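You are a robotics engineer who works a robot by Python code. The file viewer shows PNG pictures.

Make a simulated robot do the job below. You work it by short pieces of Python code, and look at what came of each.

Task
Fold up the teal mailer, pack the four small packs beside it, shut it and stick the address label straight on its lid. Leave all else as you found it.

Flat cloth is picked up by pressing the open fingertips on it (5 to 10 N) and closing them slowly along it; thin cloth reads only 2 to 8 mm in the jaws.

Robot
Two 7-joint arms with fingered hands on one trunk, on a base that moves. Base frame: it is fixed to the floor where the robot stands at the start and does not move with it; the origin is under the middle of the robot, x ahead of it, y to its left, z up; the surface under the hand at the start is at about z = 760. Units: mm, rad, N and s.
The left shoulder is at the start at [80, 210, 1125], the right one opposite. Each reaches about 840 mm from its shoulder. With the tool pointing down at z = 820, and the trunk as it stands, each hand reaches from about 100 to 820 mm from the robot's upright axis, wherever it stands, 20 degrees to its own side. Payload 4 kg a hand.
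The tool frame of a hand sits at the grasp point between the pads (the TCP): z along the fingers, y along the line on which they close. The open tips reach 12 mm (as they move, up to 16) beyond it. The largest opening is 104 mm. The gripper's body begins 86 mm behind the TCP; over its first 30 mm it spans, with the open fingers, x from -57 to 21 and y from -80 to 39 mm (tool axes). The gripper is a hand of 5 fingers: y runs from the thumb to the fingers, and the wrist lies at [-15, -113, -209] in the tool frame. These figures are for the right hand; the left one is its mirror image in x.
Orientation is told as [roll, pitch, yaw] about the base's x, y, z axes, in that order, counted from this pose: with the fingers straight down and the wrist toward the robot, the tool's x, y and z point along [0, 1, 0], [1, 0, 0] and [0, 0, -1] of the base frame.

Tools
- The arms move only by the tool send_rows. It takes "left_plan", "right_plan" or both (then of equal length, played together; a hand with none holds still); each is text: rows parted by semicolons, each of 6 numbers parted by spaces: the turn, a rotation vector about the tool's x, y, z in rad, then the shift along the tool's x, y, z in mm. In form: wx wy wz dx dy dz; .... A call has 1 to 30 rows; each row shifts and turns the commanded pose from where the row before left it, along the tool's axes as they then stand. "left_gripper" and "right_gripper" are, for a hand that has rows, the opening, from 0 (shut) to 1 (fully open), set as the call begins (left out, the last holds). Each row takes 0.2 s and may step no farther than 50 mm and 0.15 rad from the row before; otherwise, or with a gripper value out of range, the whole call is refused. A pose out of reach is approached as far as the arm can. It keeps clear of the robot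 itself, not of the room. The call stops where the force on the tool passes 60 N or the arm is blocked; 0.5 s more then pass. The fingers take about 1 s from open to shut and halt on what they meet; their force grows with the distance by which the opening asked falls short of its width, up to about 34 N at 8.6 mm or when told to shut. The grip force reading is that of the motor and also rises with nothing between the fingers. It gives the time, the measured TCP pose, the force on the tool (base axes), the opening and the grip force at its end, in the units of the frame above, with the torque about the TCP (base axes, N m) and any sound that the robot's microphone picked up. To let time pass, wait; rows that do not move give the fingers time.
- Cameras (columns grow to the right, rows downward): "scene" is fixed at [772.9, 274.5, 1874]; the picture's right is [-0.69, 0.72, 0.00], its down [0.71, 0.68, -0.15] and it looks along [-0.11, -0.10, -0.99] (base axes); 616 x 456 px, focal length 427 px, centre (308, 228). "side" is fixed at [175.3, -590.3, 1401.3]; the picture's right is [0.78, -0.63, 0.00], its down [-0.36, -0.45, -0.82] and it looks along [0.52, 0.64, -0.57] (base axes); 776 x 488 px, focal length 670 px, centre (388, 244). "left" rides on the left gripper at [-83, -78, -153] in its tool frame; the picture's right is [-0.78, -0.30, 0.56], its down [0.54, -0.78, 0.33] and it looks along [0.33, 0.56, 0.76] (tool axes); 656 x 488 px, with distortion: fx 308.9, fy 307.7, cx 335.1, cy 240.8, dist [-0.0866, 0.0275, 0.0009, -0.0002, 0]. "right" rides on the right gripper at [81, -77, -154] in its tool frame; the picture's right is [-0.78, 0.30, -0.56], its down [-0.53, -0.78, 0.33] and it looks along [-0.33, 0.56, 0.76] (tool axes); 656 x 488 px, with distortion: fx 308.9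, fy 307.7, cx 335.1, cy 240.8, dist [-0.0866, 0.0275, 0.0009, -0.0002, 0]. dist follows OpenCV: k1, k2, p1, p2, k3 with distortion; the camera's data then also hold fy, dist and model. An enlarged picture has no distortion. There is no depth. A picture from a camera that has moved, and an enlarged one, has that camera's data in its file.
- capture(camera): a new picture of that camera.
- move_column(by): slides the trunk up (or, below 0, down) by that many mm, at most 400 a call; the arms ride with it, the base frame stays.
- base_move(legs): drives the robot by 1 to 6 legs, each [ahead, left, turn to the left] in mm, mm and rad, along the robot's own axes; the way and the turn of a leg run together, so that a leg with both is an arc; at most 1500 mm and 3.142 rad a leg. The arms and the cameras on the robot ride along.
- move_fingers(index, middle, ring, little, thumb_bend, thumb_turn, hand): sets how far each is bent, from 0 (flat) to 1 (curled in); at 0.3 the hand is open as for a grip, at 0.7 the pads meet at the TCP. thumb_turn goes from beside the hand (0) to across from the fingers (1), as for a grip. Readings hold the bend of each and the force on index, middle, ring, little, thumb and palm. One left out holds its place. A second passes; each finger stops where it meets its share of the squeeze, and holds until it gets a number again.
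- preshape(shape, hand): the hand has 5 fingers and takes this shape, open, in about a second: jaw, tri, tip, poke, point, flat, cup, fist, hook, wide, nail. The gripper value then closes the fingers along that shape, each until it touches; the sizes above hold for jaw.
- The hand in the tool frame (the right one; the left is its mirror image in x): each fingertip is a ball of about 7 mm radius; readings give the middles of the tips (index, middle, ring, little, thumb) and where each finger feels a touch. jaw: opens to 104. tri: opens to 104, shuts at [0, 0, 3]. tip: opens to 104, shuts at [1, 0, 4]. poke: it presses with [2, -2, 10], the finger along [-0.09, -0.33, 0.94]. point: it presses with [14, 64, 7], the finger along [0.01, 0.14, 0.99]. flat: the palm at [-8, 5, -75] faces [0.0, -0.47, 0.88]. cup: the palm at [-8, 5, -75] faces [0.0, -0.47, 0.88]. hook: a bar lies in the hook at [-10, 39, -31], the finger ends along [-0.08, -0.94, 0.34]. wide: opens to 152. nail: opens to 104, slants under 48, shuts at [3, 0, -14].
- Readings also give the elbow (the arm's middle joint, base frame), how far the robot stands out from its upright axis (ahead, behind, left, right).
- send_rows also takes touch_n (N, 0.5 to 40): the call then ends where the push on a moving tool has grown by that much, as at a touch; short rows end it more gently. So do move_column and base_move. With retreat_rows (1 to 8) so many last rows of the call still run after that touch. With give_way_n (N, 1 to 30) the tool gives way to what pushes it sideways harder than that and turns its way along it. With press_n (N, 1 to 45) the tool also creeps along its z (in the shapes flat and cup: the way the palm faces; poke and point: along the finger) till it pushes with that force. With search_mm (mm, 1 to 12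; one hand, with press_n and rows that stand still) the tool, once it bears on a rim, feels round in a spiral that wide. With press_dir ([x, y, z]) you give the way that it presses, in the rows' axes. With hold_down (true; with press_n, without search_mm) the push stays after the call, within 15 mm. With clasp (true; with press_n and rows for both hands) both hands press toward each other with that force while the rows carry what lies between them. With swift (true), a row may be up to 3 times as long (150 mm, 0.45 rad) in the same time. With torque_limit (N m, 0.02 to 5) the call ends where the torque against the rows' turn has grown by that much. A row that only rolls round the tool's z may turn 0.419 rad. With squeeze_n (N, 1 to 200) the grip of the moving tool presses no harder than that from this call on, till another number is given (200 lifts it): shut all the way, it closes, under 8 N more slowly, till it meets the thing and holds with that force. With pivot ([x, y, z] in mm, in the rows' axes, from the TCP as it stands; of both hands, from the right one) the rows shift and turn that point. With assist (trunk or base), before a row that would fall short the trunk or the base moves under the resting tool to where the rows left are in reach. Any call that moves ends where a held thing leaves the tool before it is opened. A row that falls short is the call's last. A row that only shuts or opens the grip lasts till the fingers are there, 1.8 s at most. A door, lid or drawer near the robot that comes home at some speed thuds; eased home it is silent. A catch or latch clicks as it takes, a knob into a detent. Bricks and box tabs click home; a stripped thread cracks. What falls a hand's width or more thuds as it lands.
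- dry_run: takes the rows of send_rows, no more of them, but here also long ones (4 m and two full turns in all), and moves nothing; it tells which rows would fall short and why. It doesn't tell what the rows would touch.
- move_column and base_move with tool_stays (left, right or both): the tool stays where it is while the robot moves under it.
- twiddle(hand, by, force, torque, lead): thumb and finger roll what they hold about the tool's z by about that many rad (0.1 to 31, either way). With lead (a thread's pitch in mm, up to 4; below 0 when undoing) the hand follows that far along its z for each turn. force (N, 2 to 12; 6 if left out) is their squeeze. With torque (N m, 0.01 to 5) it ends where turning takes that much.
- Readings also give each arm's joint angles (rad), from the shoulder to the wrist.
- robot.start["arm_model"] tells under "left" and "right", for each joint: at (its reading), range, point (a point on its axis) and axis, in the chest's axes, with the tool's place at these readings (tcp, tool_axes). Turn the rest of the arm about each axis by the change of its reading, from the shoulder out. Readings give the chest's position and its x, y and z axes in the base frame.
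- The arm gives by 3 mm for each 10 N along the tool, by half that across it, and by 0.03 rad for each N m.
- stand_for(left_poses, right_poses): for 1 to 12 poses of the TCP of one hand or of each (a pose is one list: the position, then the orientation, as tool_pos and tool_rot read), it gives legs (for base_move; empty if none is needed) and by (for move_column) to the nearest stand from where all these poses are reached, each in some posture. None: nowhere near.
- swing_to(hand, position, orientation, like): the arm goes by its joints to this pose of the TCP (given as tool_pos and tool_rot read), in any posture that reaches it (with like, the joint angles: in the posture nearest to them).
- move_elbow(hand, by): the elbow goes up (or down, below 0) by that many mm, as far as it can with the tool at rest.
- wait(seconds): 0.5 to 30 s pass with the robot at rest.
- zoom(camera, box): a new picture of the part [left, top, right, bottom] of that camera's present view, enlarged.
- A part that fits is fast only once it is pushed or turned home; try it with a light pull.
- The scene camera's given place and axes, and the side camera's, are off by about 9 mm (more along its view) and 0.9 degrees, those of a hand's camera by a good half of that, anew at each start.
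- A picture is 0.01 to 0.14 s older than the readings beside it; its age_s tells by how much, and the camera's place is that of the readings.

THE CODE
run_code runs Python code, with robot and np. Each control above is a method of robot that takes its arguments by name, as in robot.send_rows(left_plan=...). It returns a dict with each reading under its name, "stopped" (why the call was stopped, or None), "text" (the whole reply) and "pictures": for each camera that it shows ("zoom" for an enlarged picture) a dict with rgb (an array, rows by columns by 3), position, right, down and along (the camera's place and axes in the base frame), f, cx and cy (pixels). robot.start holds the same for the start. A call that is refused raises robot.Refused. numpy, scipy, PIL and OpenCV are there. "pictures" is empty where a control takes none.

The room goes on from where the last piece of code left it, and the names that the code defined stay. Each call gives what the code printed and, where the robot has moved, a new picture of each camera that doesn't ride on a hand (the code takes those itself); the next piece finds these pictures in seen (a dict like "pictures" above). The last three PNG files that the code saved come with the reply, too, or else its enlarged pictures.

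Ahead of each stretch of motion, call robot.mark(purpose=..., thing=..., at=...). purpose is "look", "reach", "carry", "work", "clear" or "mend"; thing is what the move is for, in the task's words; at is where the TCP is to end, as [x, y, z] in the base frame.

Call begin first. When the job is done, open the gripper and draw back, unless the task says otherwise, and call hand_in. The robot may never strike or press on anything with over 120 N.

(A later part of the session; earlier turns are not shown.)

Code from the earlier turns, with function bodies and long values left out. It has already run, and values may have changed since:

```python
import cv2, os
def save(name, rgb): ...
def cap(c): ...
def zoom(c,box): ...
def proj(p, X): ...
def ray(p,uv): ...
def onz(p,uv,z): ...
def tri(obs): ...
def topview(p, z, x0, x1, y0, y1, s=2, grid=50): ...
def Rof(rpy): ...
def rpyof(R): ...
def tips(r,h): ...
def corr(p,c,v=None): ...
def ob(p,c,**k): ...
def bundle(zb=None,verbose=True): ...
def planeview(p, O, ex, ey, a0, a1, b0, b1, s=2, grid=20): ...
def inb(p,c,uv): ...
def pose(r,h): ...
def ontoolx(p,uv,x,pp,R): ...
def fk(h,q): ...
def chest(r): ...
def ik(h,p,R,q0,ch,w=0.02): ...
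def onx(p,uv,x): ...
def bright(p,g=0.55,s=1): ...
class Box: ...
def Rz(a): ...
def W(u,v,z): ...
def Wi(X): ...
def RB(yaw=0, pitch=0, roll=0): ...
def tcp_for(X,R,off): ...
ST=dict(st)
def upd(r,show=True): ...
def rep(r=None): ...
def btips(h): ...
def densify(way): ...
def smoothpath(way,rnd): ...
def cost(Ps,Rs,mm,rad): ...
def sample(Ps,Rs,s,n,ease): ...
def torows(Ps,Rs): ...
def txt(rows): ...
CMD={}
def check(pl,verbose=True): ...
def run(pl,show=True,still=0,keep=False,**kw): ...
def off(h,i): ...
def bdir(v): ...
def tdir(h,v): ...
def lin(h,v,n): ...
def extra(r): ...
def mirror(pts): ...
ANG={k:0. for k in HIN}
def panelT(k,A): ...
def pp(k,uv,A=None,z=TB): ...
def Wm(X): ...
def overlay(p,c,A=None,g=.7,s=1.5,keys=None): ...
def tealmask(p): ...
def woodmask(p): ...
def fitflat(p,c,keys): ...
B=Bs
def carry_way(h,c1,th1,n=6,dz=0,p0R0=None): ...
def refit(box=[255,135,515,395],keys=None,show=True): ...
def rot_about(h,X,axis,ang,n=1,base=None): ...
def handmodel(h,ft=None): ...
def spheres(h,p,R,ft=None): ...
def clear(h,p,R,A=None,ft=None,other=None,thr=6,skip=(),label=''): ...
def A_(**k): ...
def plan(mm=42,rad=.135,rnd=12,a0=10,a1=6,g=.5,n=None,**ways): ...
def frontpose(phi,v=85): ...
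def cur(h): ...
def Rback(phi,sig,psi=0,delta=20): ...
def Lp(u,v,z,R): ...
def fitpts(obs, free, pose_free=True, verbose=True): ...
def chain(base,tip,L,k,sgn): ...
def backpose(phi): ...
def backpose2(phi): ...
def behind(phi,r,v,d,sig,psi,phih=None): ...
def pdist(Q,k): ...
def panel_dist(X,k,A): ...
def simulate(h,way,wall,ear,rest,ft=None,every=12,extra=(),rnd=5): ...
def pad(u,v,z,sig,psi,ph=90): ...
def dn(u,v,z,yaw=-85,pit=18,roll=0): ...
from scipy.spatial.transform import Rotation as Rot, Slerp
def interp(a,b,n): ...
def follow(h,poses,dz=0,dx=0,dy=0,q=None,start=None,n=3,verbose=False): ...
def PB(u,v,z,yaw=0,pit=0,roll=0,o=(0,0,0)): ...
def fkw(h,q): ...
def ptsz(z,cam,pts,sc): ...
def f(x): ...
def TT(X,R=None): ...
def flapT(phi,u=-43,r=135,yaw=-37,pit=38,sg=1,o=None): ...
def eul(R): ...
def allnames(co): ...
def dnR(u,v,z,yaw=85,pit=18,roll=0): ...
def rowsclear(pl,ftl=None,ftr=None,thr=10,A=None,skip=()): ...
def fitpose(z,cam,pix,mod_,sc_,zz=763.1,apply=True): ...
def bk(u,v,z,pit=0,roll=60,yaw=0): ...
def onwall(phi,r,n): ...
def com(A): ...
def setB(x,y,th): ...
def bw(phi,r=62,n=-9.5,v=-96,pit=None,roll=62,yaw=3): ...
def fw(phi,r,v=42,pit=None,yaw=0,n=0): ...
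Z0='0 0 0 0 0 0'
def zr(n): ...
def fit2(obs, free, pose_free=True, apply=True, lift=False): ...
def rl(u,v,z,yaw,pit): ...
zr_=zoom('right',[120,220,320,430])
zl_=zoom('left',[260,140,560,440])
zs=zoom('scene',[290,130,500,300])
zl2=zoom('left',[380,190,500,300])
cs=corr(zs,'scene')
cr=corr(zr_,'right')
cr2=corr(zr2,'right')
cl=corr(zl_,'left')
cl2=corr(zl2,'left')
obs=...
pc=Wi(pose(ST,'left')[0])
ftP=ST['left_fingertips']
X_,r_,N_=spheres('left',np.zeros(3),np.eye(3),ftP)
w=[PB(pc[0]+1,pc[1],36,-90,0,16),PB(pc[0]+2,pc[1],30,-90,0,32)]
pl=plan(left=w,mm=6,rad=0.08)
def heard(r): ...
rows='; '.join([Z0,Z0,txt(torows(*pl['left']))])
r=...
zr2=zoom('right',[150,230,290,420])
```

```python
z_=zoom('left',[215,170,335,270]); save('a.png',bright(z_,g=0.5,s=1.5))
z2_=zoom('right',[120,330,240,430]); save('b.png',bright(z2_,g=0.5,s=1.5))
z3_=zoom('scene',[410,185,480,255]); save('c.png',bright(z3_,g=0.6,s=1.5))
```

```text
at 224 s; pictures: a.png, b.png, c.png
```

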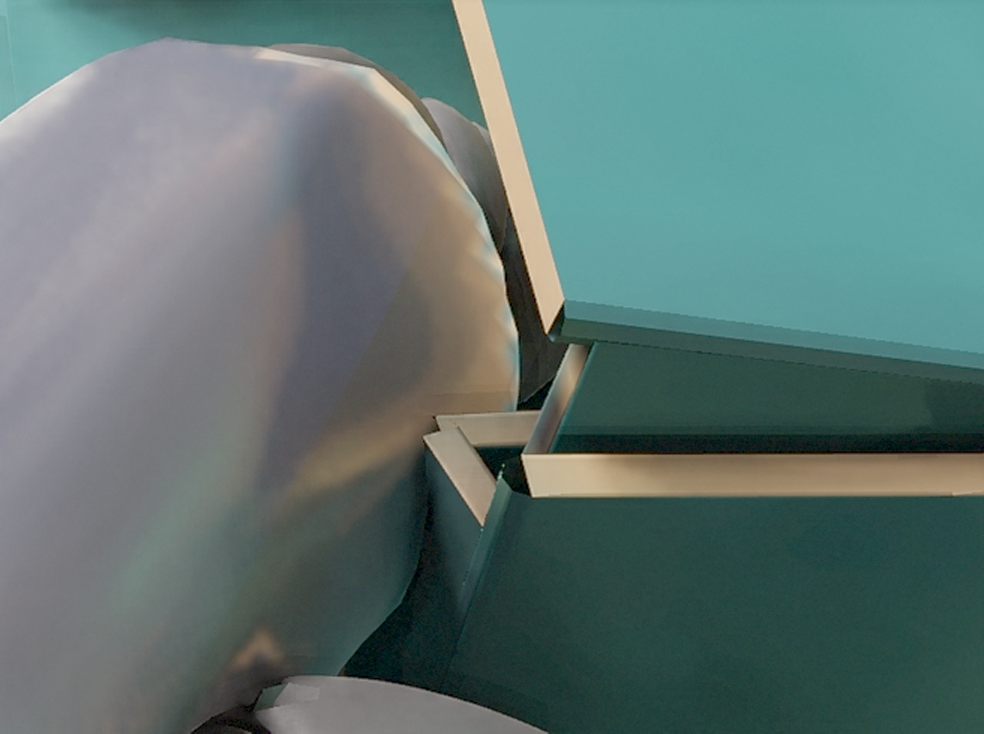

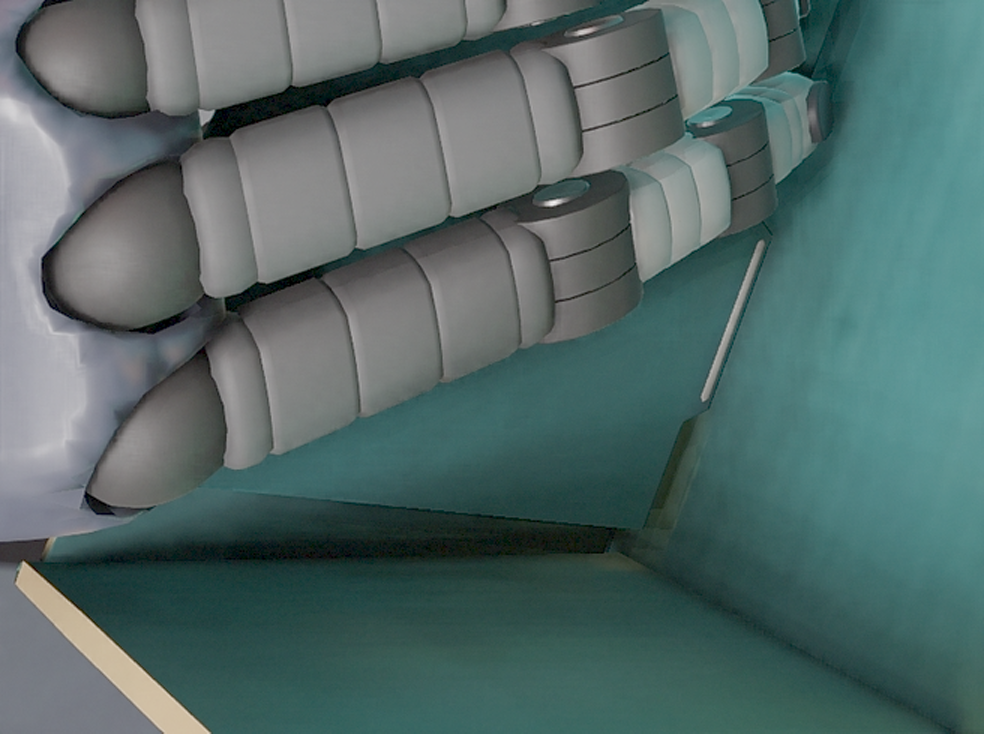

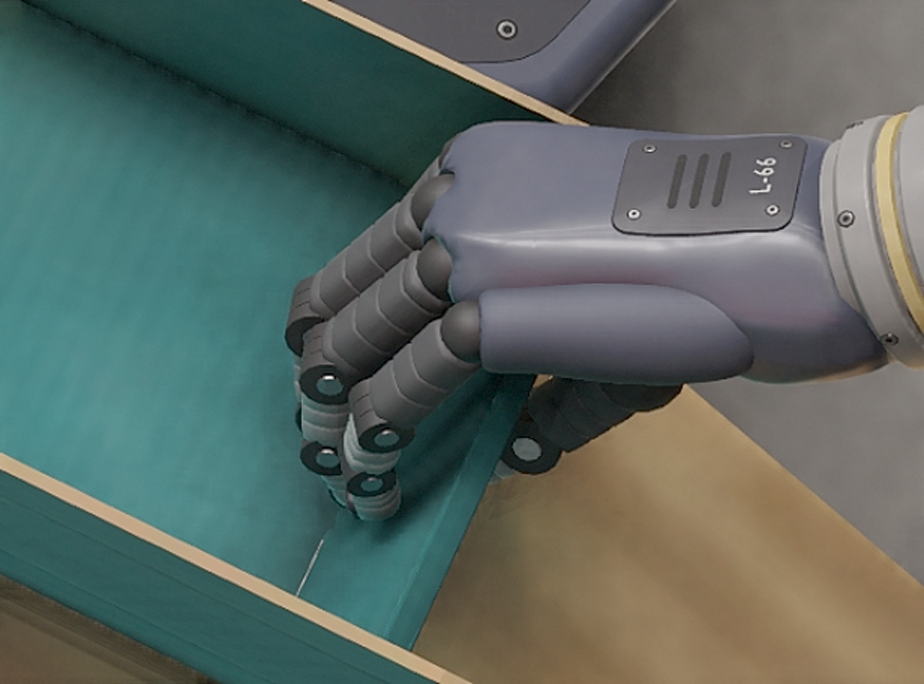

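```python
p0,R0=cur('left'); pm,Rm=pose(ST,'left')
tipI=p0+R0@np.array(ST['left_fingertips'][0])
ax=R0[:,1]
def rotabout(p,R,X,ax,deg):
    Q=Rot.from_rotvec(np.array(ax)/np.linalg.norm(ax)*np.radians(deg)).as_matrix(); return (X+Q@(p-X),Q@R)
w=[rotabout(p0,R0,tipI,ax,d) for d in (5,10)]
print(eul(w[-1][1]),eul(R0))
if eul(w[-1][1])[2]<eul(R0)[2]: w=[rotabout(p0,R0,tipI,ax,-d) for d in (5,10)]
pl=plan(left=w,mm=3,rad=0.03); check(pl)
rows='; '.join([txt(torows(*pl['left'])),zr(5)])
Rmid=w[0][1]
r=robot.send_rows(left_plan=rows,press_n=16,press_dir=[float(x) for x in Rmid.T@np.array([0,0,-1.])],squeeze_n=10); CMD.clear(); upd(r); heard(r)
print(btips('left'))
z_=zoom('left',[215,170,335,270]); save('a.png',bright(z_,g=0.5,s=1.3))
zr2=zoom('right',[150,230,290,420]); save('b.png',bright(zr2,g=0.55,s=1.5))
```

```text
[-90.   0.  42.] [-90.   0.  32.]
left 6 rows; max err 0.0 0.0 elbow ymax 386.0 wrist ymax 476.0 elbow zmin 1026.0 q end [-0.14 -0.32  0.4   1.47  1.18 -0.76 -2.46]
every row is in reach
left fingertips at the last pose, as now bent (base frame): [[429.0, 386.0, 767.0], [441.0, 389.0, 779.0], [450.0, 393.0, 792.0], [453.0, 395.0, 811.0], [425.0, 411.0, 771.0]]
t 227.1 stopped: None
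  * left_mean force [2.66, -2.62, 17.12]
  * left_touch [[-6.0, 9.4, 4.4], [9.7, 8.1, 4.4], [27.3, 6.3, 1.1], None, [-0.7, -6.2, 1.7]]
  * right_mean force [-1.08, 1.81, 8.05]
  * right_still pressing with 8
  * right_touch [None, None, None, [-46.7, 68.5, -21.6], None]
  * left joints allow a turn about the tool's z of [2.269, -1.047]
  left tcp [428.6 396.2 778.6] box [ -5.8 110.2  18.1] rpy [ 40.5   0.  -72. ] F(box) [ 1.1 -3.9 17.8] w 15.4 ff [6.4, 1.3, 1.1, 0.0, 7.7, 16.7] 
      q [-0.1  -0.31  0.37  1.5   1.11 -0.78 -2.38] elbow [1.3, 388.3, 1034.2]
  right tcp [527.4 225.  810.9] box [ 36.9 -82.8  50.4] rpy [73.1 10.4 19.3] F(box) [-0.7  1.3  8.2] w 107.8 ff [0.0, 0.0, 0.0, 7.8, 0.0, 0.0] 
      q [-0.32  0.65  1.15  0.33  0.6  -1.2  -0.71] elbow [266.3, 34.0, 1072.1]
[[ -8.8  97.5  12.4]
 [  5.   95.7  23.2]
 [ 15.7  98.   35.9]
 [ 18.3  99.   54.7]
 [ -4.1 123.7  17. ]]
at 227 s; pictures: scene, side, a.png, b.png
```

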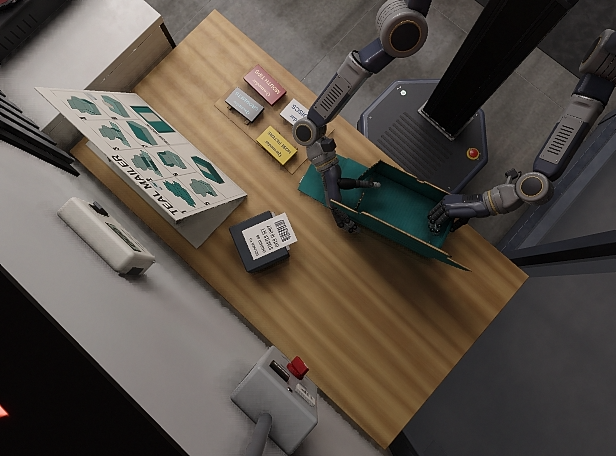

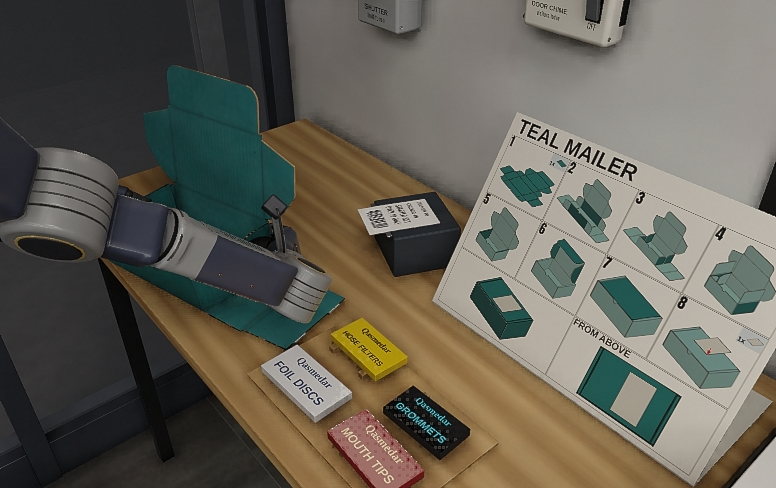

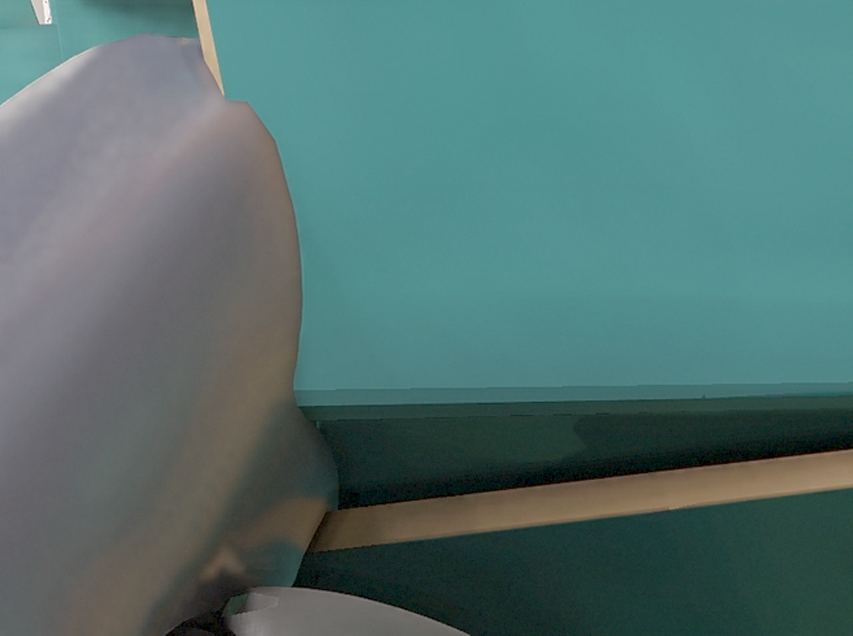

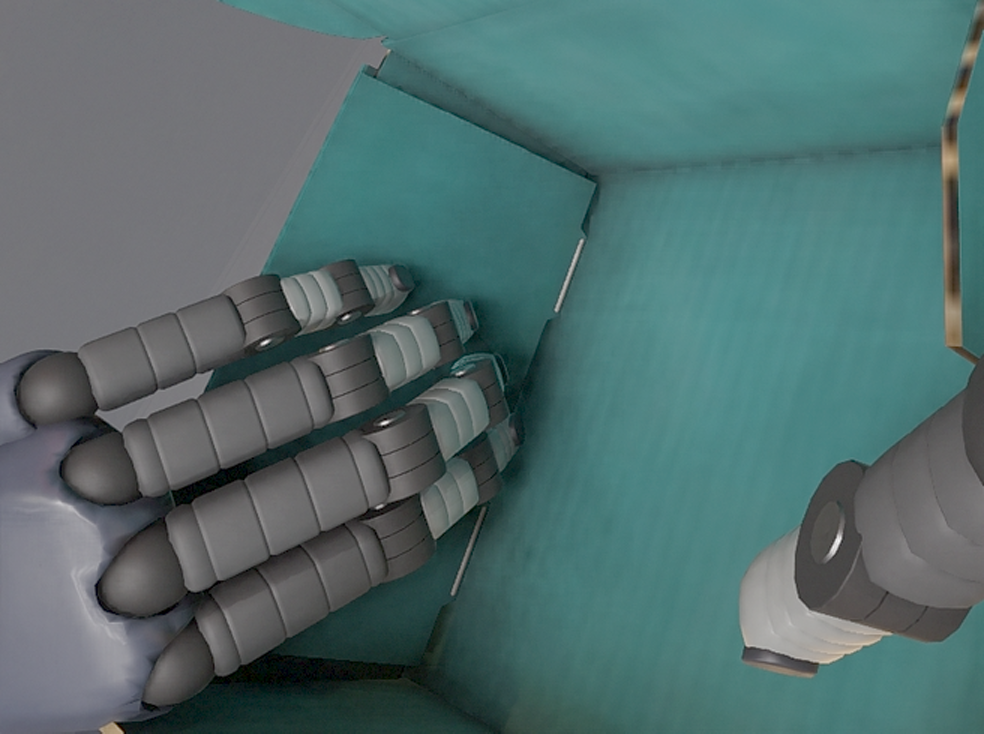

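```python
R_=pose(ST,'left')[1]
r=robot.send_rows(left_plan=zr(10),press_n=14,press_dir=[float(x) for x in R_.T@np.array([0,0,-1.])],squeeze_n=32,left_gripper=0.0); CMD.clear(); upd(r); heard(r)
print(btips('left'))
zr2=zoom('right',[150,230,290,420]); save('b.png',bright(zr2,g=0.55,s=1.5))
```

```text
t 229.6 stopped: None
  * left_mean force [2.62, -1.92, 14.3]
  * left_touch [[-4.1, 7.6, 3.4], [10.2, 6.7, 2.7], [26.9, 6.3, 1.6], [43.0, 3.9, -12.4], [0.4, -6.8, 0.9]]
  * right_mean force [-1.17, 1.59, 7.92]
  * right_still pressing with 8
  * right_touch [None, None, None, [-47.6, 68.6, -22.1], None]
  * left joints allow a turn about the tool's z of [2.269, -1.047]
  left tcp [428.5 396.  779.3] box [ -5.9 110.1  18.8] rpy [ 40.6   0.3 -72.2] F(box) [ 2.1 -2.9 14. ] w 11.8 ff [15.0, 6.9, 3.4, 0.6, 27.1, 16.4] 
      q [-0.1  -0.32  0.37  1.51  1.11 -0.78 -2.38] elbow [-1.6, 387.7, 1036.0]
  right tcp [527.4 225.1 810.8] box [ 36.9 -82.7  50.3] rpy [73.1 10.5 19.3] F(box) [-0.3  1.9  8.2] w 107.8 ff [0.1, 0.0, 0.1, 8.0, 0.0, 0.1] 
      q [-0.32  0.65  1.15  0.34  0.6  -1.2  -0.71] elbow [268.5, 34.4, 1070.3]
[[ -7.   98.   13.2]
 [  3.4  98.4  24.7]
 [ 15.   99.4  36.2]
 [ 18.   99.4  56.3]
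 [ -3.8 121.6  17.8]]
at 230 s; pictures: scene, side, b.png
```

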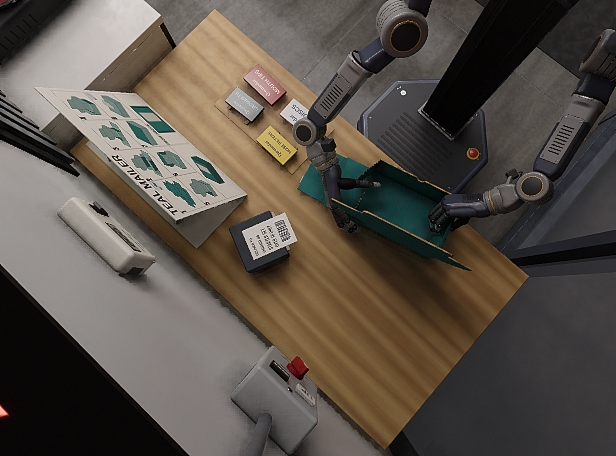

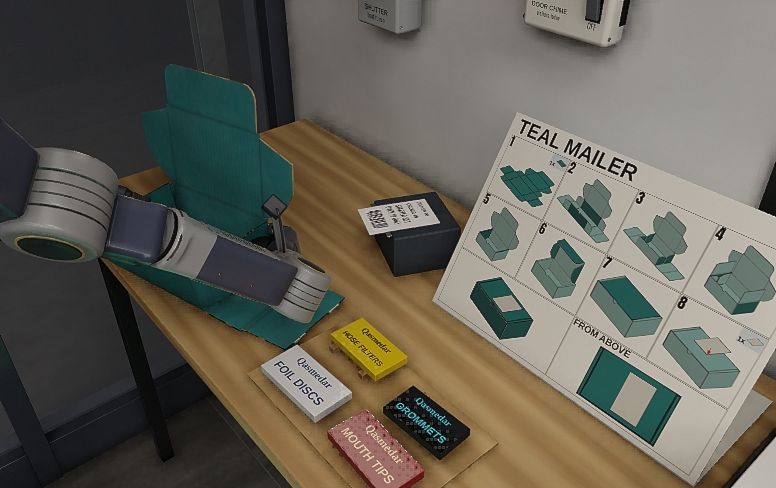

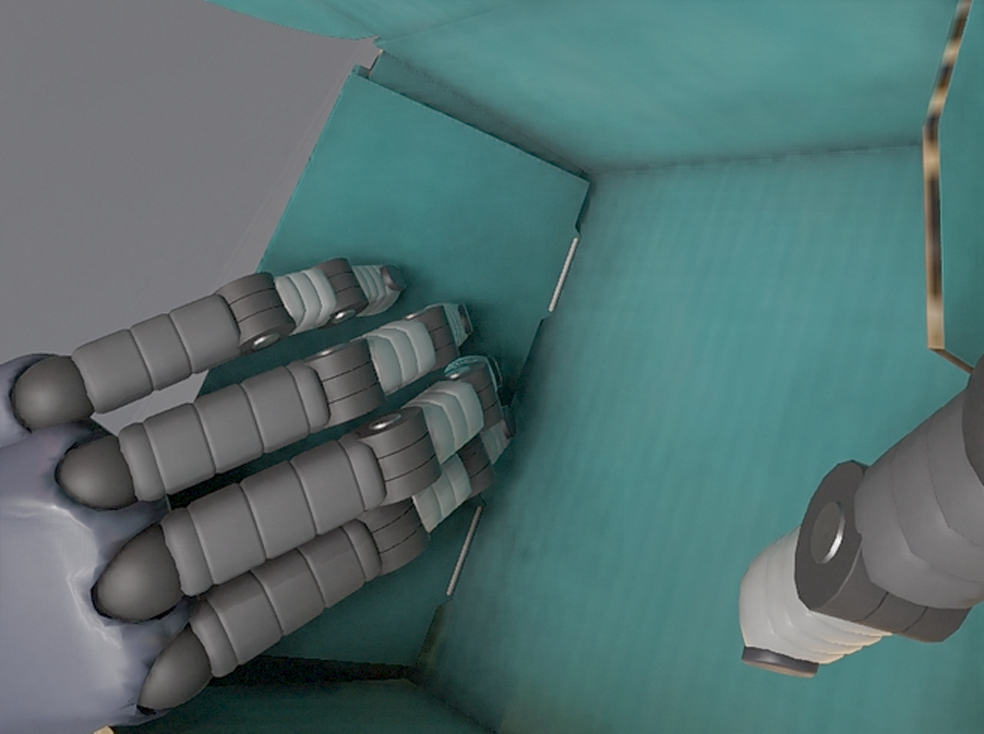

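```python
Q=Rz(B.th).T
F=Q@np.array(ST['left_mean force']); T=Q@np.array(ST['left_wrist_torque'])*1000; pc=Wi(pose(ST,'left')[0])
print(F,T,pc)
dz=78-pc[2]
print('u',pc[0]+(dz*F[0]-T[1])/F[2],'v',pc[1]+(T[0]+dz*F[1])/F[2])
save('a.png',bright(zoom('left',[170,140,400,320]),g=0.5,s=1.5))
save('b.png',bright(zoom('right',[90,350,210,460]),g=0.5,s=1.5))
save('c.png',bright(zoom('right',[200,235,300,310]),g=0.5,s=1.5))
```

```text
[ 1.92 -2.62 14.3 ] [ 205.14 1015.34  140.  ] [ -5.95 110.05  18.85]
u -69.00428743588635 v 113.560524237776
at 230 s; pictures: a.png, b.png, c.png
```

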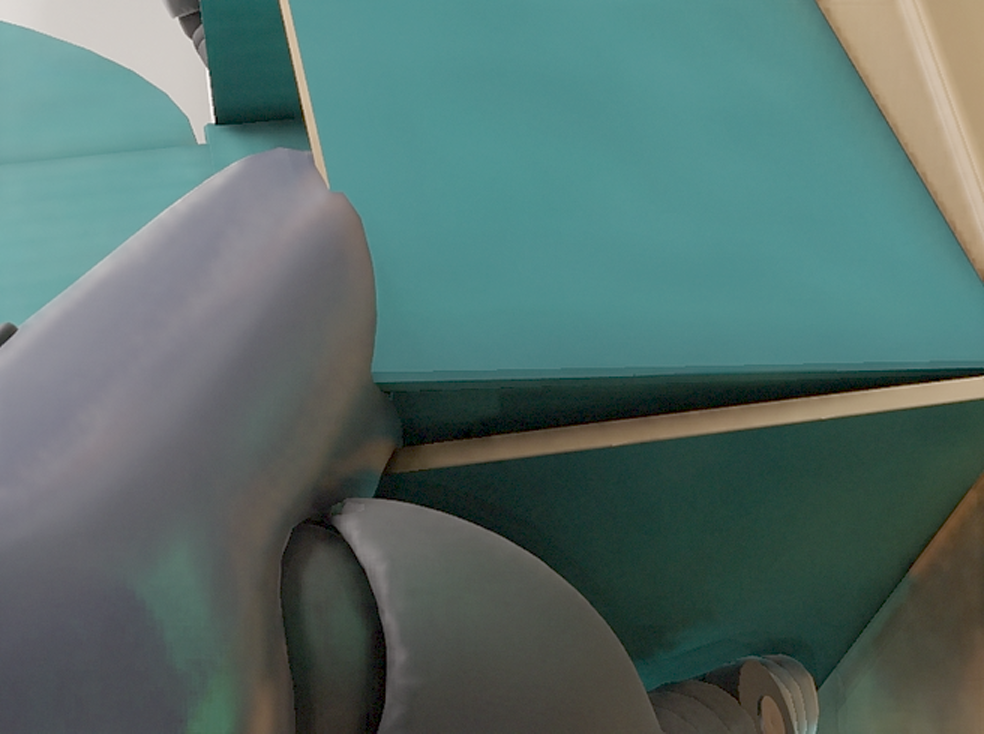

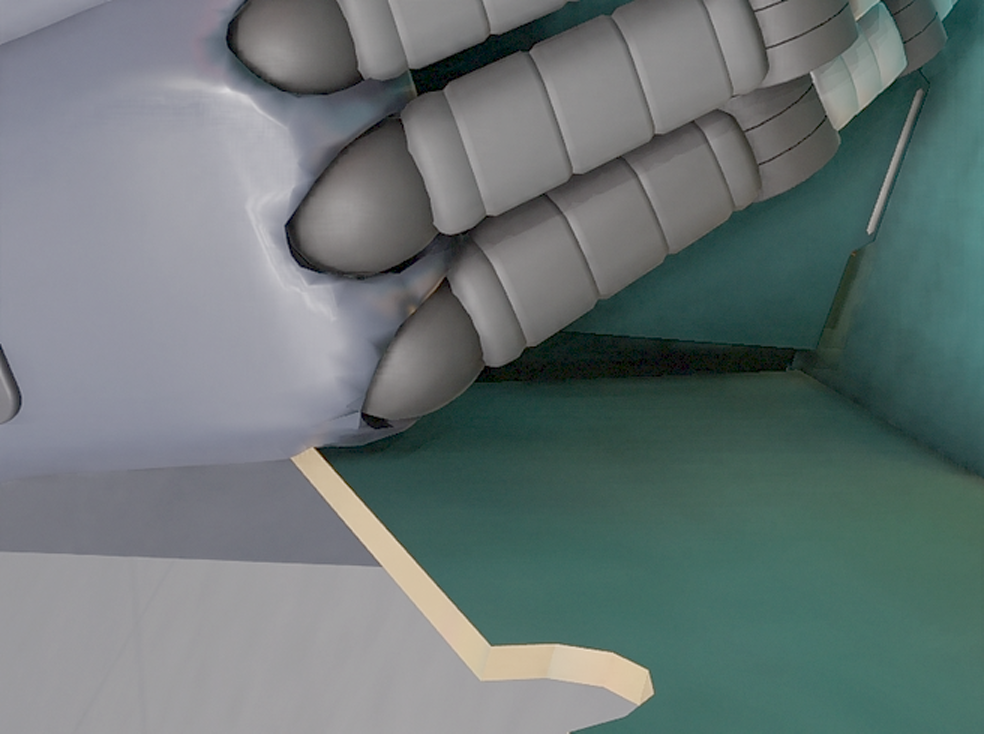

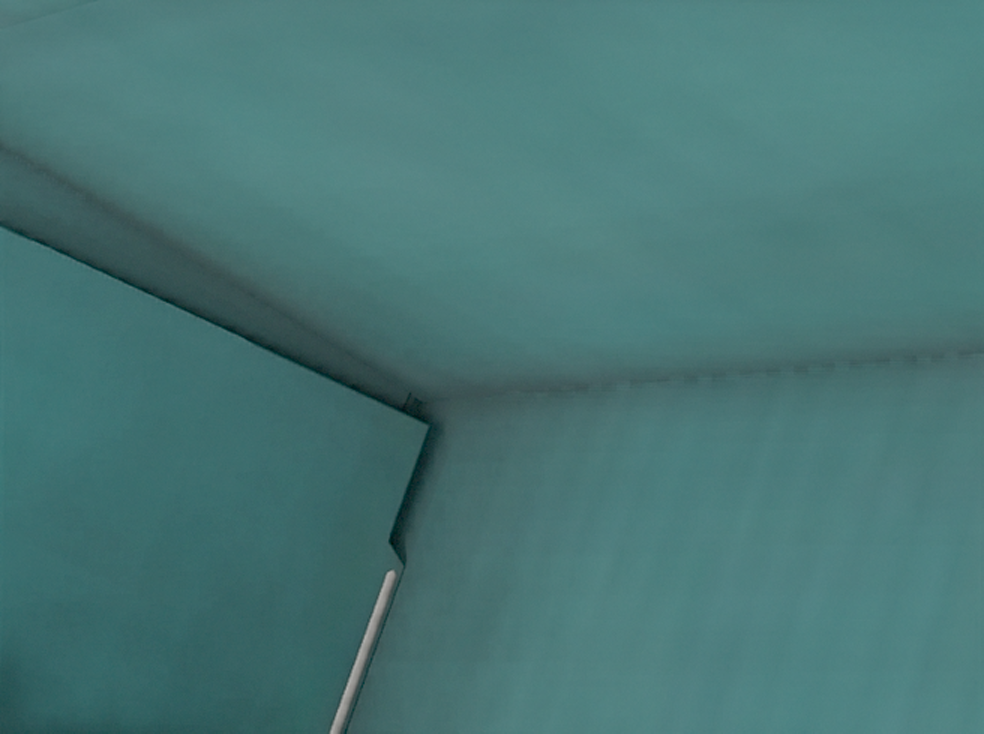

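```python
X_,r_,N_=spheres('left',np.zeros(3),np.eye(3),ST['left_fingertips'])
for nm in ('index','middle','thumb'):
    print(nm,[(x.round().tolist(),float(rr)) for x,rr,n in zip(X_,r_,N_) if n.startswith(nm)])
# compare with a picture: draw the model's finger spheres into the right camera's zoom
def drawhand(z,cam,h,s=1.5,names=('index','middle','ringf','little','thumb')):
    im=bright(z,g=0.6,s=s).copy(); c_=corr(z,cam)
    X,rr,N=spheres(h,*pose(ST,h),ST[h+'_fingertips'])
    for x,r0,n in zip(X,rr,N):
        if n.startswith(names):
            u_=np.array(proj(c_,x)).ravel()[:2]; d=np.linalg.norm(x-np.array(c_['position']))
            cv2.circle(im,(int(u_[0]*s),int(u_[1]*s)),int(r0*c_['f']/d*s),(255,0,255),1)
    return im
save('a.png',drawhand(zoom('scene',[410,185,480,255]),'scene','left',names=('little','middle','thumb')))
```

```text
index [([-10.0, 27.0, -64.0], 9.5), ([-10.0, 31.0, -49.0], 9.5), ([-9.0, 34.0, -35.0], 9.5), ([-8.0, 31.0, -28.0], 9.5), ([-7.0, 28.0, -20.0], 9.5), ([-7.0, 25.0, -12.0], 9.5), ([-6.0, 20.0, -7.0], 9.5), ([-5.0, 16.0, -2.0], 7.3), ([-4.0, 12.0, 4.0], 7.3)]
middle [([10.0, 32.0, -64.0], 9.5), ([10.0, 36.0, -49.0], 9.5), ([10.0, 41.0, -34.0], 9.5), ([10.0, 37.0, -26.0], 9.5), ([11.0, 32.0, -19.0], 9.5), ([11.0, 27.0, -11.0], 9.5), ([11.0, 22.0, -7.0], 9.5), ([11.0, 17.0, -3.0], 7.3), ([11.0, 12.0, 2.0], 7.3)]
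thumb [([0.0, -33.0, -71.0], 14.0), ([0.0, -31.0, -63.0], 14.0), ([0.0, -28.0, -54.0], 14.0), ([0.0, -25.0, -44.0], 10.5), ([1.0, -22.0, -34.0], 10.5), ([1.0, -19.0, -23.0], 10.5), ([1.0, -17.0, -15.0], 8.3), ([1.0, -14.0, -6.0], 8.3), ([1.0, -12.0, 2.0], 8.3)]
at 230 s; pictures: a.png
```

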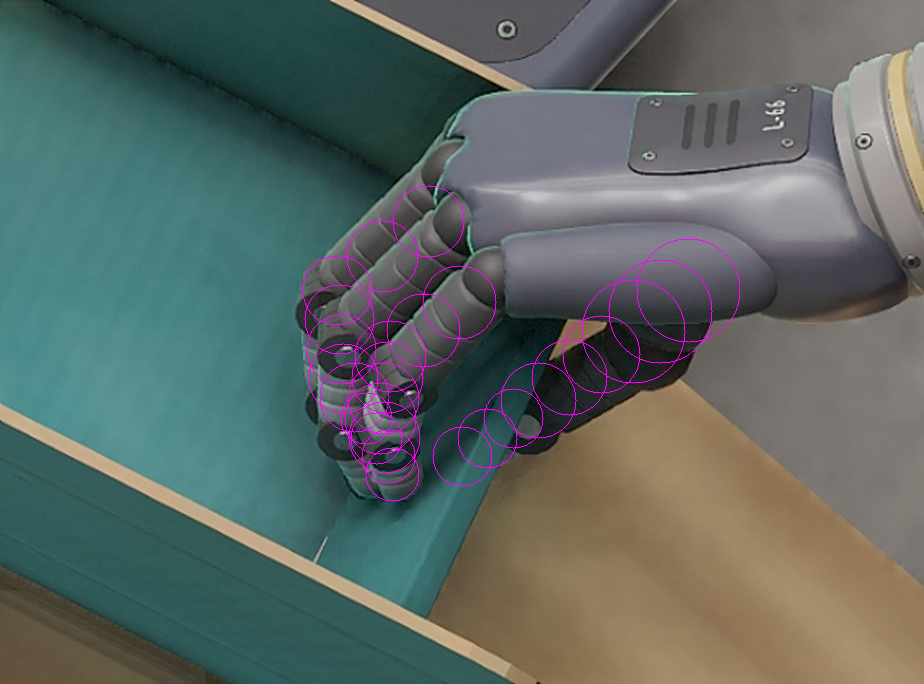

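```python
p0,R0=cur('left'); pm,Rm=pose(ST,'left')
print(Wi(p0),Wi(pm),eul(R0))
wl=[PB(-4.5,110.2,18.5,-90,0,28),PB(-3,110.2,17.8,-90,0,14),PB(-1.5,110.2,17,-90,0,0)]
pr,Rr=pose(ST,'right'); oI=np.array(ST['right_fingertips'][0]); print(Wi(pr+Rr@oI),eul(Rr))
wr=[PB(95,-82,52,2,-22,72,oI),PB(92,-125,56,2,-24,70,oI),PB(80,-185,70,5,-16,55,oI),PB(10,-195,110,14,-4,25,oI)]
pl=plan(left=wl,right=wr,mm=24,rad=0.12); check(pl)
for i in range(len(pl['right'][0])): clear('right',pl['right'][0][i],pl['right'][1][i],thr=7,label=str(i))
ftPt=[[14,64,0],[-9,-3,-47],[-26,-7,-56],[-37,-8,-61],[-5,-12,-30]]; oP=np.array(ftPt[0],float)
def pt(u,v,z,yaw=20,pit=4,roll=0): return PB(u,v,z,yaw,pit,roll,oP)
wp=[pt(-33,-165,66,20,0,-5),pt(-33,-113,64,20,0,-5),pt(-36,-112,105,20,2,0),pt(-50,20,115,22,6,4),pt(-52,105.5,100,25,8,8),pt(-52,105.5,88,25,8,8)]
print(follow('right',wr+wp,verbose=True)[0][-1])
ftl=ST['left_fingertips']
X2,r2,N2=spheres('left',*wl[-1],ftl)
for p,R in wp:
    X,rr,N=spheres('right',p,R,ftPt); D=np.linalg.norm(X[:,None]-X2[None],axis=2)-np.array(rr)[:,None]-np.array(r2)[None]; i,j=np.unravel_index(D.argmin(),D.shape)
    print(round(D.min()),N[i],N2[j],end=' | '); clear('right',p,R,ft=ftPt,thr=12)
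print(follow('left',wl,verbose=True)[0][-1])
```

```text
[ -5.36 110.49  15.7 ] [ -5.95 110.05  18.85] [-90.   0.  42.]
[ 96.15 -77.69  44.6 ] [  2. -11.  73.]
left 14 rows; max err 0.0 0.0 elbow ymax 386.0 wrist ymax 510.0 elbow zmin 1014.0 q end [-0.02  0.2   0.53  1.23  0.53 -1.54 -1.81]
right 14 rows; max err 0.0 0.0 elbow ymax 45.0 wrist ymax -1.0 elbow zmin 1025.0 q end [-0.56  0.32  0.83  1.41  0.45 -1.49 -0.66]
every row is in reach
left fingertips at the last pose, as now bent (base frame): [[431.0, 387.0, 772.0], [444.0, 391.0, 772.0], [460.0, 397.0, 774.0], [475.0, 403.0, 787.0], [428.0, 410.0, 773.0]]
right fingertips at the last pose, as now bent (base frame): [[535.0, 110.0, 868.0], [543.0, 97.0, 860.0], [552.0, 83.0, 857.0], [566.0, 64.0, 870.0], [434.0, 42.0, 875.0]]
0 hands 134 (thumb_tip-middle) {'index/back': 1, 'thumb/efR': 3, 'index/ebR': 1, 'little/oR': 3, 'ringf/table': 5, 'ringf_tip/table': 4, 'little/table': -3, 'little_tip/table': -4}
1 hands 136 (thumb_tip-middle) {'index/back': 2, 'index/ebR': 2, 'little/oR': 5, 'ringf_tip/table': 7, 'little/table': 0, 'little_tip/table': -2}
2 hands 142 (thumb_tip-middle) {'index/back': 3, 'middle/back': 6, 'middle_tip/back': 6, 'ringf/back': 4, 'ringf_tip/back': 5, 'index/ebR': 3, 'middle/ebR': 7, 'ringf/ebR': 4, 'index/dR': 3, 'little/table': 7, 'little_tip/table': 5}
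3 hands 165 (thumb_tip-middle) {'index/back': 4, 'index_tip/back': 5, 'middle/back': 4, 'middle_tip/back': 2, 'ringf_tip/back': 3, 'index/ebR': 4, 'middle/ebR': 4, 'middle_tip/ebR': 3, 'ringf_tip/ebR': 3}
4 hands 188 (thumb_tip-middle) {}
5 hands 211 (thumb_tip-middle) {}
6 hands 234 (thumb_tip-middle) {}
7 hands 253 (index_tip-ringf) {}
8 hands 253 (index_tip-ringf) {}
9 hands 252 (index_tip-ringf) {}
10 hands 252 (index_tip-ringf) {}
11 hands 253 (index_tip-ringf) {}
12 hands 253 (index_tip-ringf) {}
13 hands 254 (index_tip-ringf) {}
14 hands 254 (index_tip-ringf) {}
(0, 47, 4, np.float64(0.47)) [-0.41  0.66  1.09  0.51  0.49 -1.26 -0.36] [ 262.   47. 1072.] [517.   0. 919.]
(0, 42, 4, np.float64(0.48)) [-0.3   0.69  1.04  0.51  0.41 -1.33 -0.33] [ 276.   31. 1076.] [532. -38. 935.]
(0, 27, 6, np.float64(0.58)) [-0.25  0.68  0.93  0.68  0.35 -1.43 -0.51] [ 277.   19. 1073.] [543. -83. 978.]
(0, 30, 6, np.float64(0.52)) [-0.56  0.32  0.83  1.41  0.45 -1.49 -0.66] [ 169.   17. 1025.] [ 456.  -66. 1064.]
(0, 9, 4, np.float64(0.89)) [-0.83 -0.13  0.56  1.67  0.27 -0.94 -0.48] [  63.  -73. 1018.] [ 351.    9. 1037.]
(0, 59, 4, np.float64(0.9)) [-0.9  -0.12  0.44  1.67  0.11 -0.91 -0.24] [  67.  -76. 1018.] [ 336.   59. 1035.]
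(0, 52, 4, np.float64(0.79)) [-0.86 -0.12  0.48  1.78  0.25 -1.02 -0.31] [  65.  -75. 1018.] [ 338.   40. 1068.]
(0, 137, 4, np.float64(0.83)) [-1.02 -0.08  0.23  1.74  0.   -0.91  0.13] [  80.  -75. 1016.] [ 289.  137. 1062.]
(0, 197, 1, np.float64(0.79)) [-1.08  0.04  0.13  1.55 -0.06 -0.79  0.27] [ 101.  -47. 1013.] [ 275.  197. 1037.]
(0, 197, 1, np.float64(0.8)) [-1.06  0.03  0.11  1.51 -0.06 -0.75  0.27] [ 100.  -47. 1013.] [ 275.  197. 1025.]
(0, 197, 1, np.float64(0.8))
221 index_tip middle |  hands 217 (index-middle) {}
171 index_tip middle |  hands 165 (index_tip-middle) {'index/efR': 4, 'index_tip/efR': 7}
177 index_tip middle |  hands 172 (index_tip-middle) {}
64 index_tip palm |  hands 51 (index_tip-palm) {}
22 index_tip palm |  hands -19 (index_tip-palm) {'index_tip/sL': 11, 'index_tip/iL': 11}
23 index palm |  hands -23 (index-palm) {'index/efL': 11, 'index_tip/efL': 5, 'index/oL': 11, 'index_tip/oL': 5, 'index/sL': 6, 'index_tip/sL': 0, 'index/iL': 6, 'index_tip/iL': 0}
(0, 479, 7, np.float64(0.91)) [-0.14 -0.18  0.47  1.49  0.88 -1.04 -2.09] [  35.  382. 1022.] [315. 479. 971.]
(0, 494, 6, np.float64(0.69)) [-0.11  0.    0.53  1.4   0.69 -1.32 -1.92] [  90.  372. 1014.] [363. 494. 985.]
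(0, 510, 6, np.float64(0.46)) [-0.03  0.2   0.54  1.23  0.53 -1.54 -1.81] [ 149.  369. 1017.] [413. 510. 987.]
(0, 510, 6, np.float64(0.46))
at 230 s; pictures: scene, side
```

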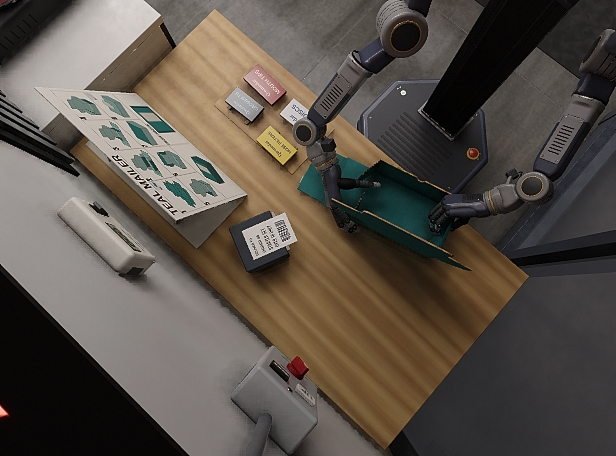

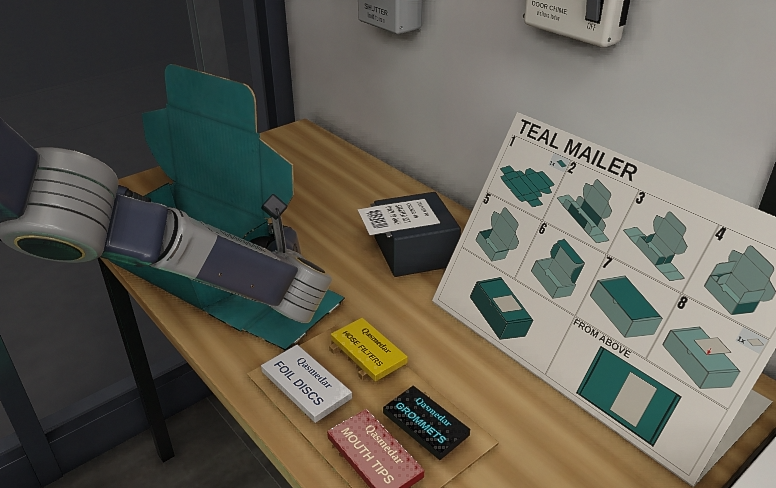

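```python
wr=[PB(97,-80,53,2,-22,72,oI),PB(97,-125,56,2,-24,70,oI),PB(84,-185,70,5,-16,55,oI),PB(10,-195,110,14,-4,25,oI)]
pl=plan(left=wl,right=wr,mm=24,rad=0.12)
robot.mark(purpose='mend',thing='press the top of the left side wall of the teal mailer so that its tabs lock',at=list(wp[-1][0].round()))
r=run(pl,squeeze_n=12); 
print(btips('left'))
if ST['stopped'] is None:
    upd(robot.preshape(shape='point',hand='right'),show=False); print(ST['right_fingertips'])
zs=zoom('scene',[290,130,500,300]); save('a.png',overlay(zs,'scene',s=1.8))
save('c.png',overlay(cap('left'),'left',g=0.55,s=1.5))
```

```text
t 232.9 stopped: None
  * left_touch [[-5.5, 6.7, 4.1], [11.1, 6.9, 3.0], [28.5, 7.6, 1.6], [42.1, 6.1, -10.9], [0.1, -7.0, 1.7]]
  * left joints allow a turn about the tool's z of [1.745, -4.363]
  * right joints allow a turn about the tool's z of [3.142, -1.745]
  left tcp [432.1 398.5 776.7] box [ -1.8 111.4  16.2] rpy [  0.    0.2 -72.5] F(box) [-0.7 -0.2  6. ] w 13.7 ff [4.6, 2.8, 2.3, 1.0, 10.2, 0.0] 
      q [-0.03  0.18  0.54  1.26  0.54 -1.55 -1.81] elbow [148.2, 369.9, 1015.5]
  right tcp [486.1  73.2 872.3] box [ -48.2 -215.1  111.8] rpy [24.7  4.2 31.2] F(box) [-0.5  0.7 -1.2] w 107.8 ff [0.0, 0.0, 0.1, 0.0, 0.0, 0.1] 
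      q [-0.61  0.32  0.9   1.44  0.44 -1.49 -0.66] elbow [167.2, 23.9, 1022.2]
[[ -7.8  99.5  12.7]
 [  8.8  98.   13.7]
 [ 25.8  99.7  15.7]
 [ 40.2 100.3  27.9]
 [ -1.7 122.9  13.6]]
[[14.6, 65.8, -1.3], [-9.3, -7.2, -52.4], [-25.5, -10.1, -60.4], [-38.6, -10.9, -61.9], [18.2, 33.3, -27.1]]
at 235 s; pictures: scene, side, a.png, c.png
```

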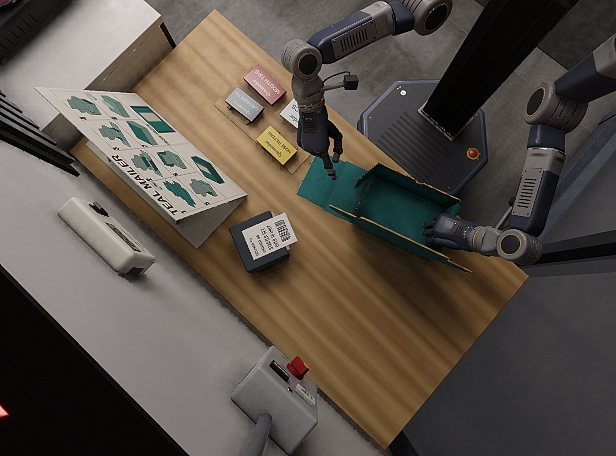

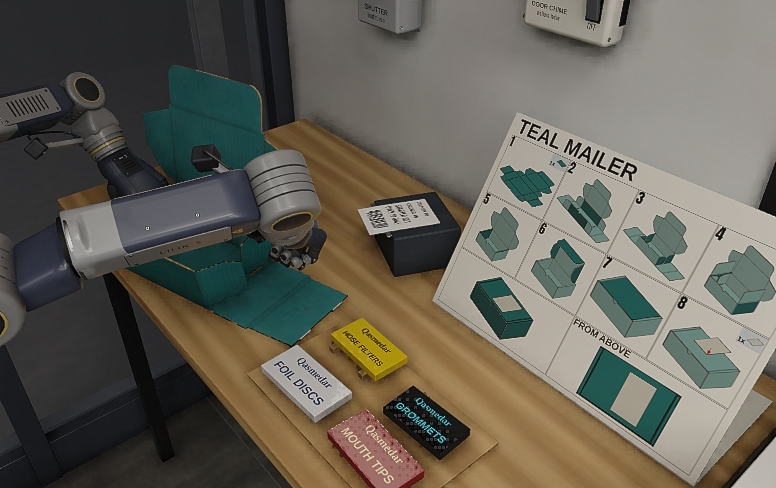

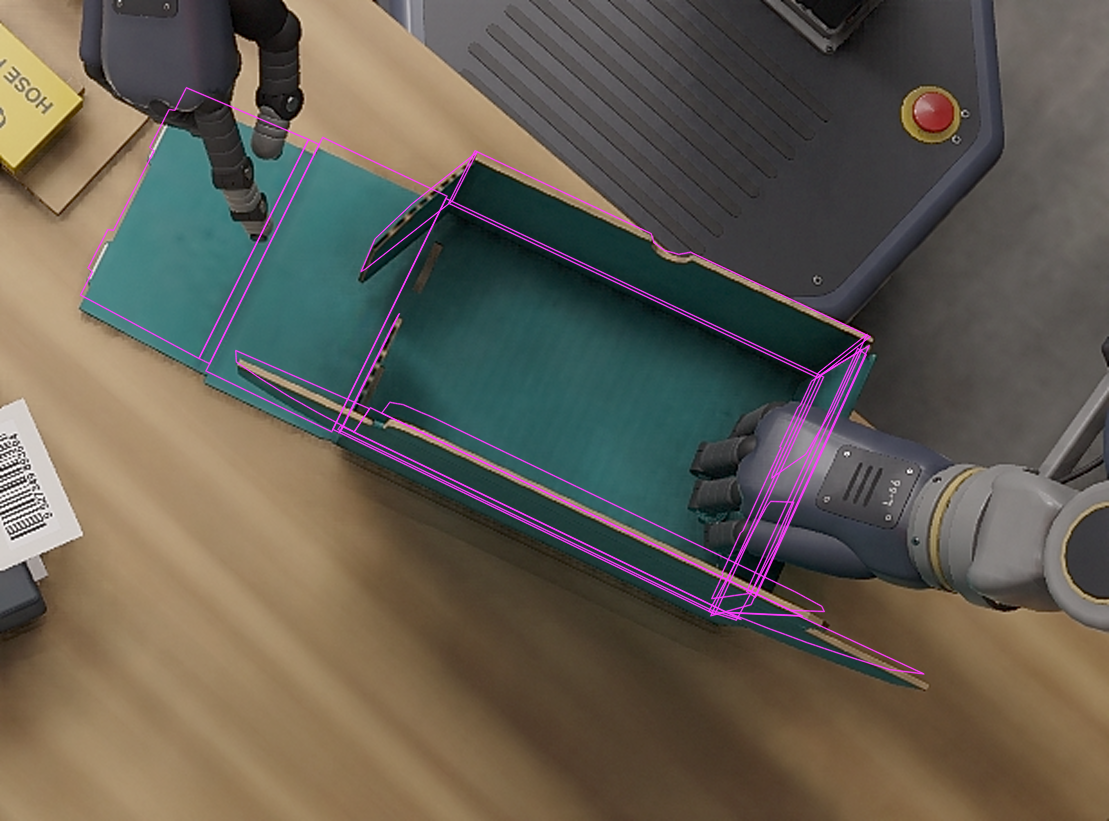

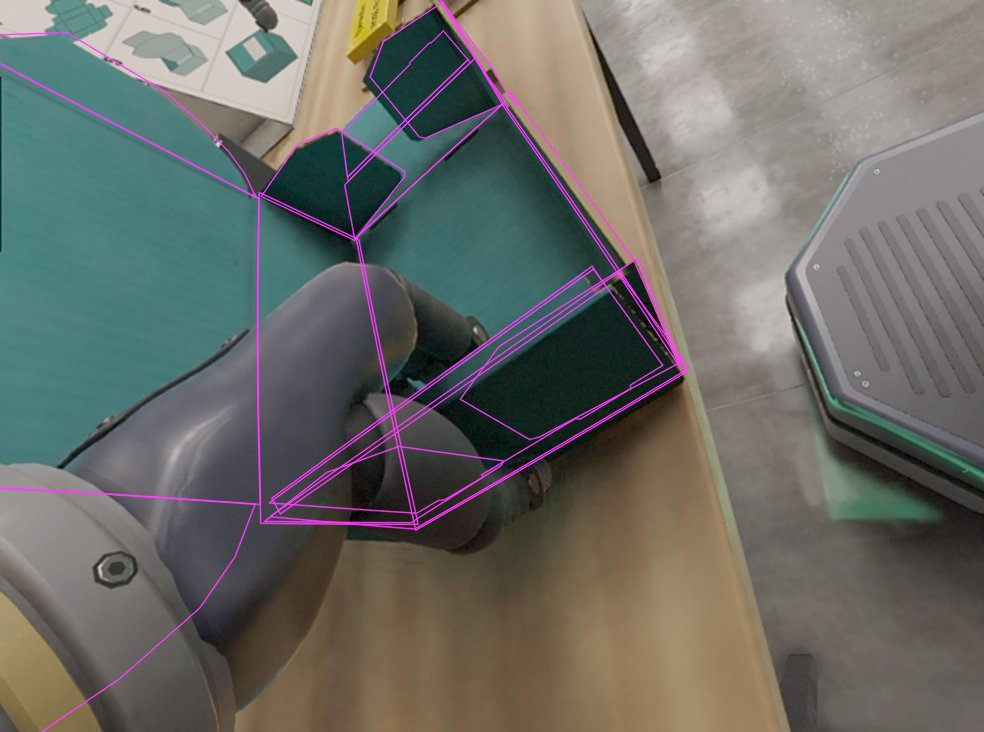

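```python
cs=corr(zs,'scene'); zl_=zoom('left',[260,140,560,440]); 
obs=[(cs,(79,308),1.8,'iR',(65.4,-268),2.7),(cs,(319,149),1.8,'oR',(-73,-188),2.7),(cs,(205,381),1.8,'oR',(73,-188),2.7),(cs,(474,158),1.8,'front',(-146.3,-110),1.3),(cs,(871,340),1.8,'front',(-146.3,110),1.3),
(cs,(926,686),1.8,'dL',(256,168),1.3),(cs,(239,361),1.8,'dR',(256,-168),1.3),(cs,(875,355),1.8,'oL',(-73,188),0),(cs,(438,245),1.8,'base',(-52.5,-106.6),2.7),(cs,(361,279),1.8,'efR',(-128.5,-176.5),1.3)]
fit2(obs,['front','back','efR'])
print(btips('left'))
ftPt=ST['right_fingertips']; oP=np.array(ftPt[0])
wp=[pt(-28,-172,72,18,0,0),pt(-31,-150,63,20,0,-5),pt(-33,-112,63,20,0,-5),pt(-36,-112,104,20,2,0),pt(-50,20,118,22,6,4),pt(-50,106,100,25,8,8)]
for p,R in wp: clear('right',p,R,ft=ftPt,thr=12,other=cur('left'))
pl=plan(right=wp,mm=28,rnd=5); check(pl)
```

```text
pose [470.7 296.   18.2] {'front': np.float64(87.8), 'back': np.float64(81.6), 'efR': np.float64(70.7)} res [ 0.6  0.5  1.4  5.2  4.8  2.5  2.7  1.3  1.2 10.5]
[[-10.8  97.7  12.7]
 [  5.8  96.1  13.6]
 [ 22.8  97.5  15.6]
 [ 37.3  97.9  29.3]
 [ -3.5 121.6  14.5]]
 hands 226 (index_tip-middle) {}
 hands 204 (index_tip-middle) {}
 hands 167 (index_tip-middle) {'thumb/front': 12, 'thumb_tip/front': 7, 'index/efR': 0, 'index_tip/efR': 3, 'thumb_tip/efR': 6}
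 hands 176 (index_tip-middle) {}
 hands 63 (index_tip-palm) {}
 hands 17 (index_tip-palm) {'index_tip/sL': 11, 'index_tip/iL': 11}
right 17 rows; max err 0.0 0.0 elbow ymax 20.0 wrist ymax 198.0 elbow zmin 1013.0 q end [-1.12  0.04  0.18  1.53 -0.04 -0.78  0.23]
every row is in reach
right fingertips at the last pose, as now bent (base frame): [[390.0, 380.0, 860.0], [353.0, 304.0, 896.0], [362.0, 289.0, 902.0], [371.0, 279.0, 903.0], [364.0, 355.0, 881.0]]
at 235 s; pictures: scene, side, 482_zoom.png
```

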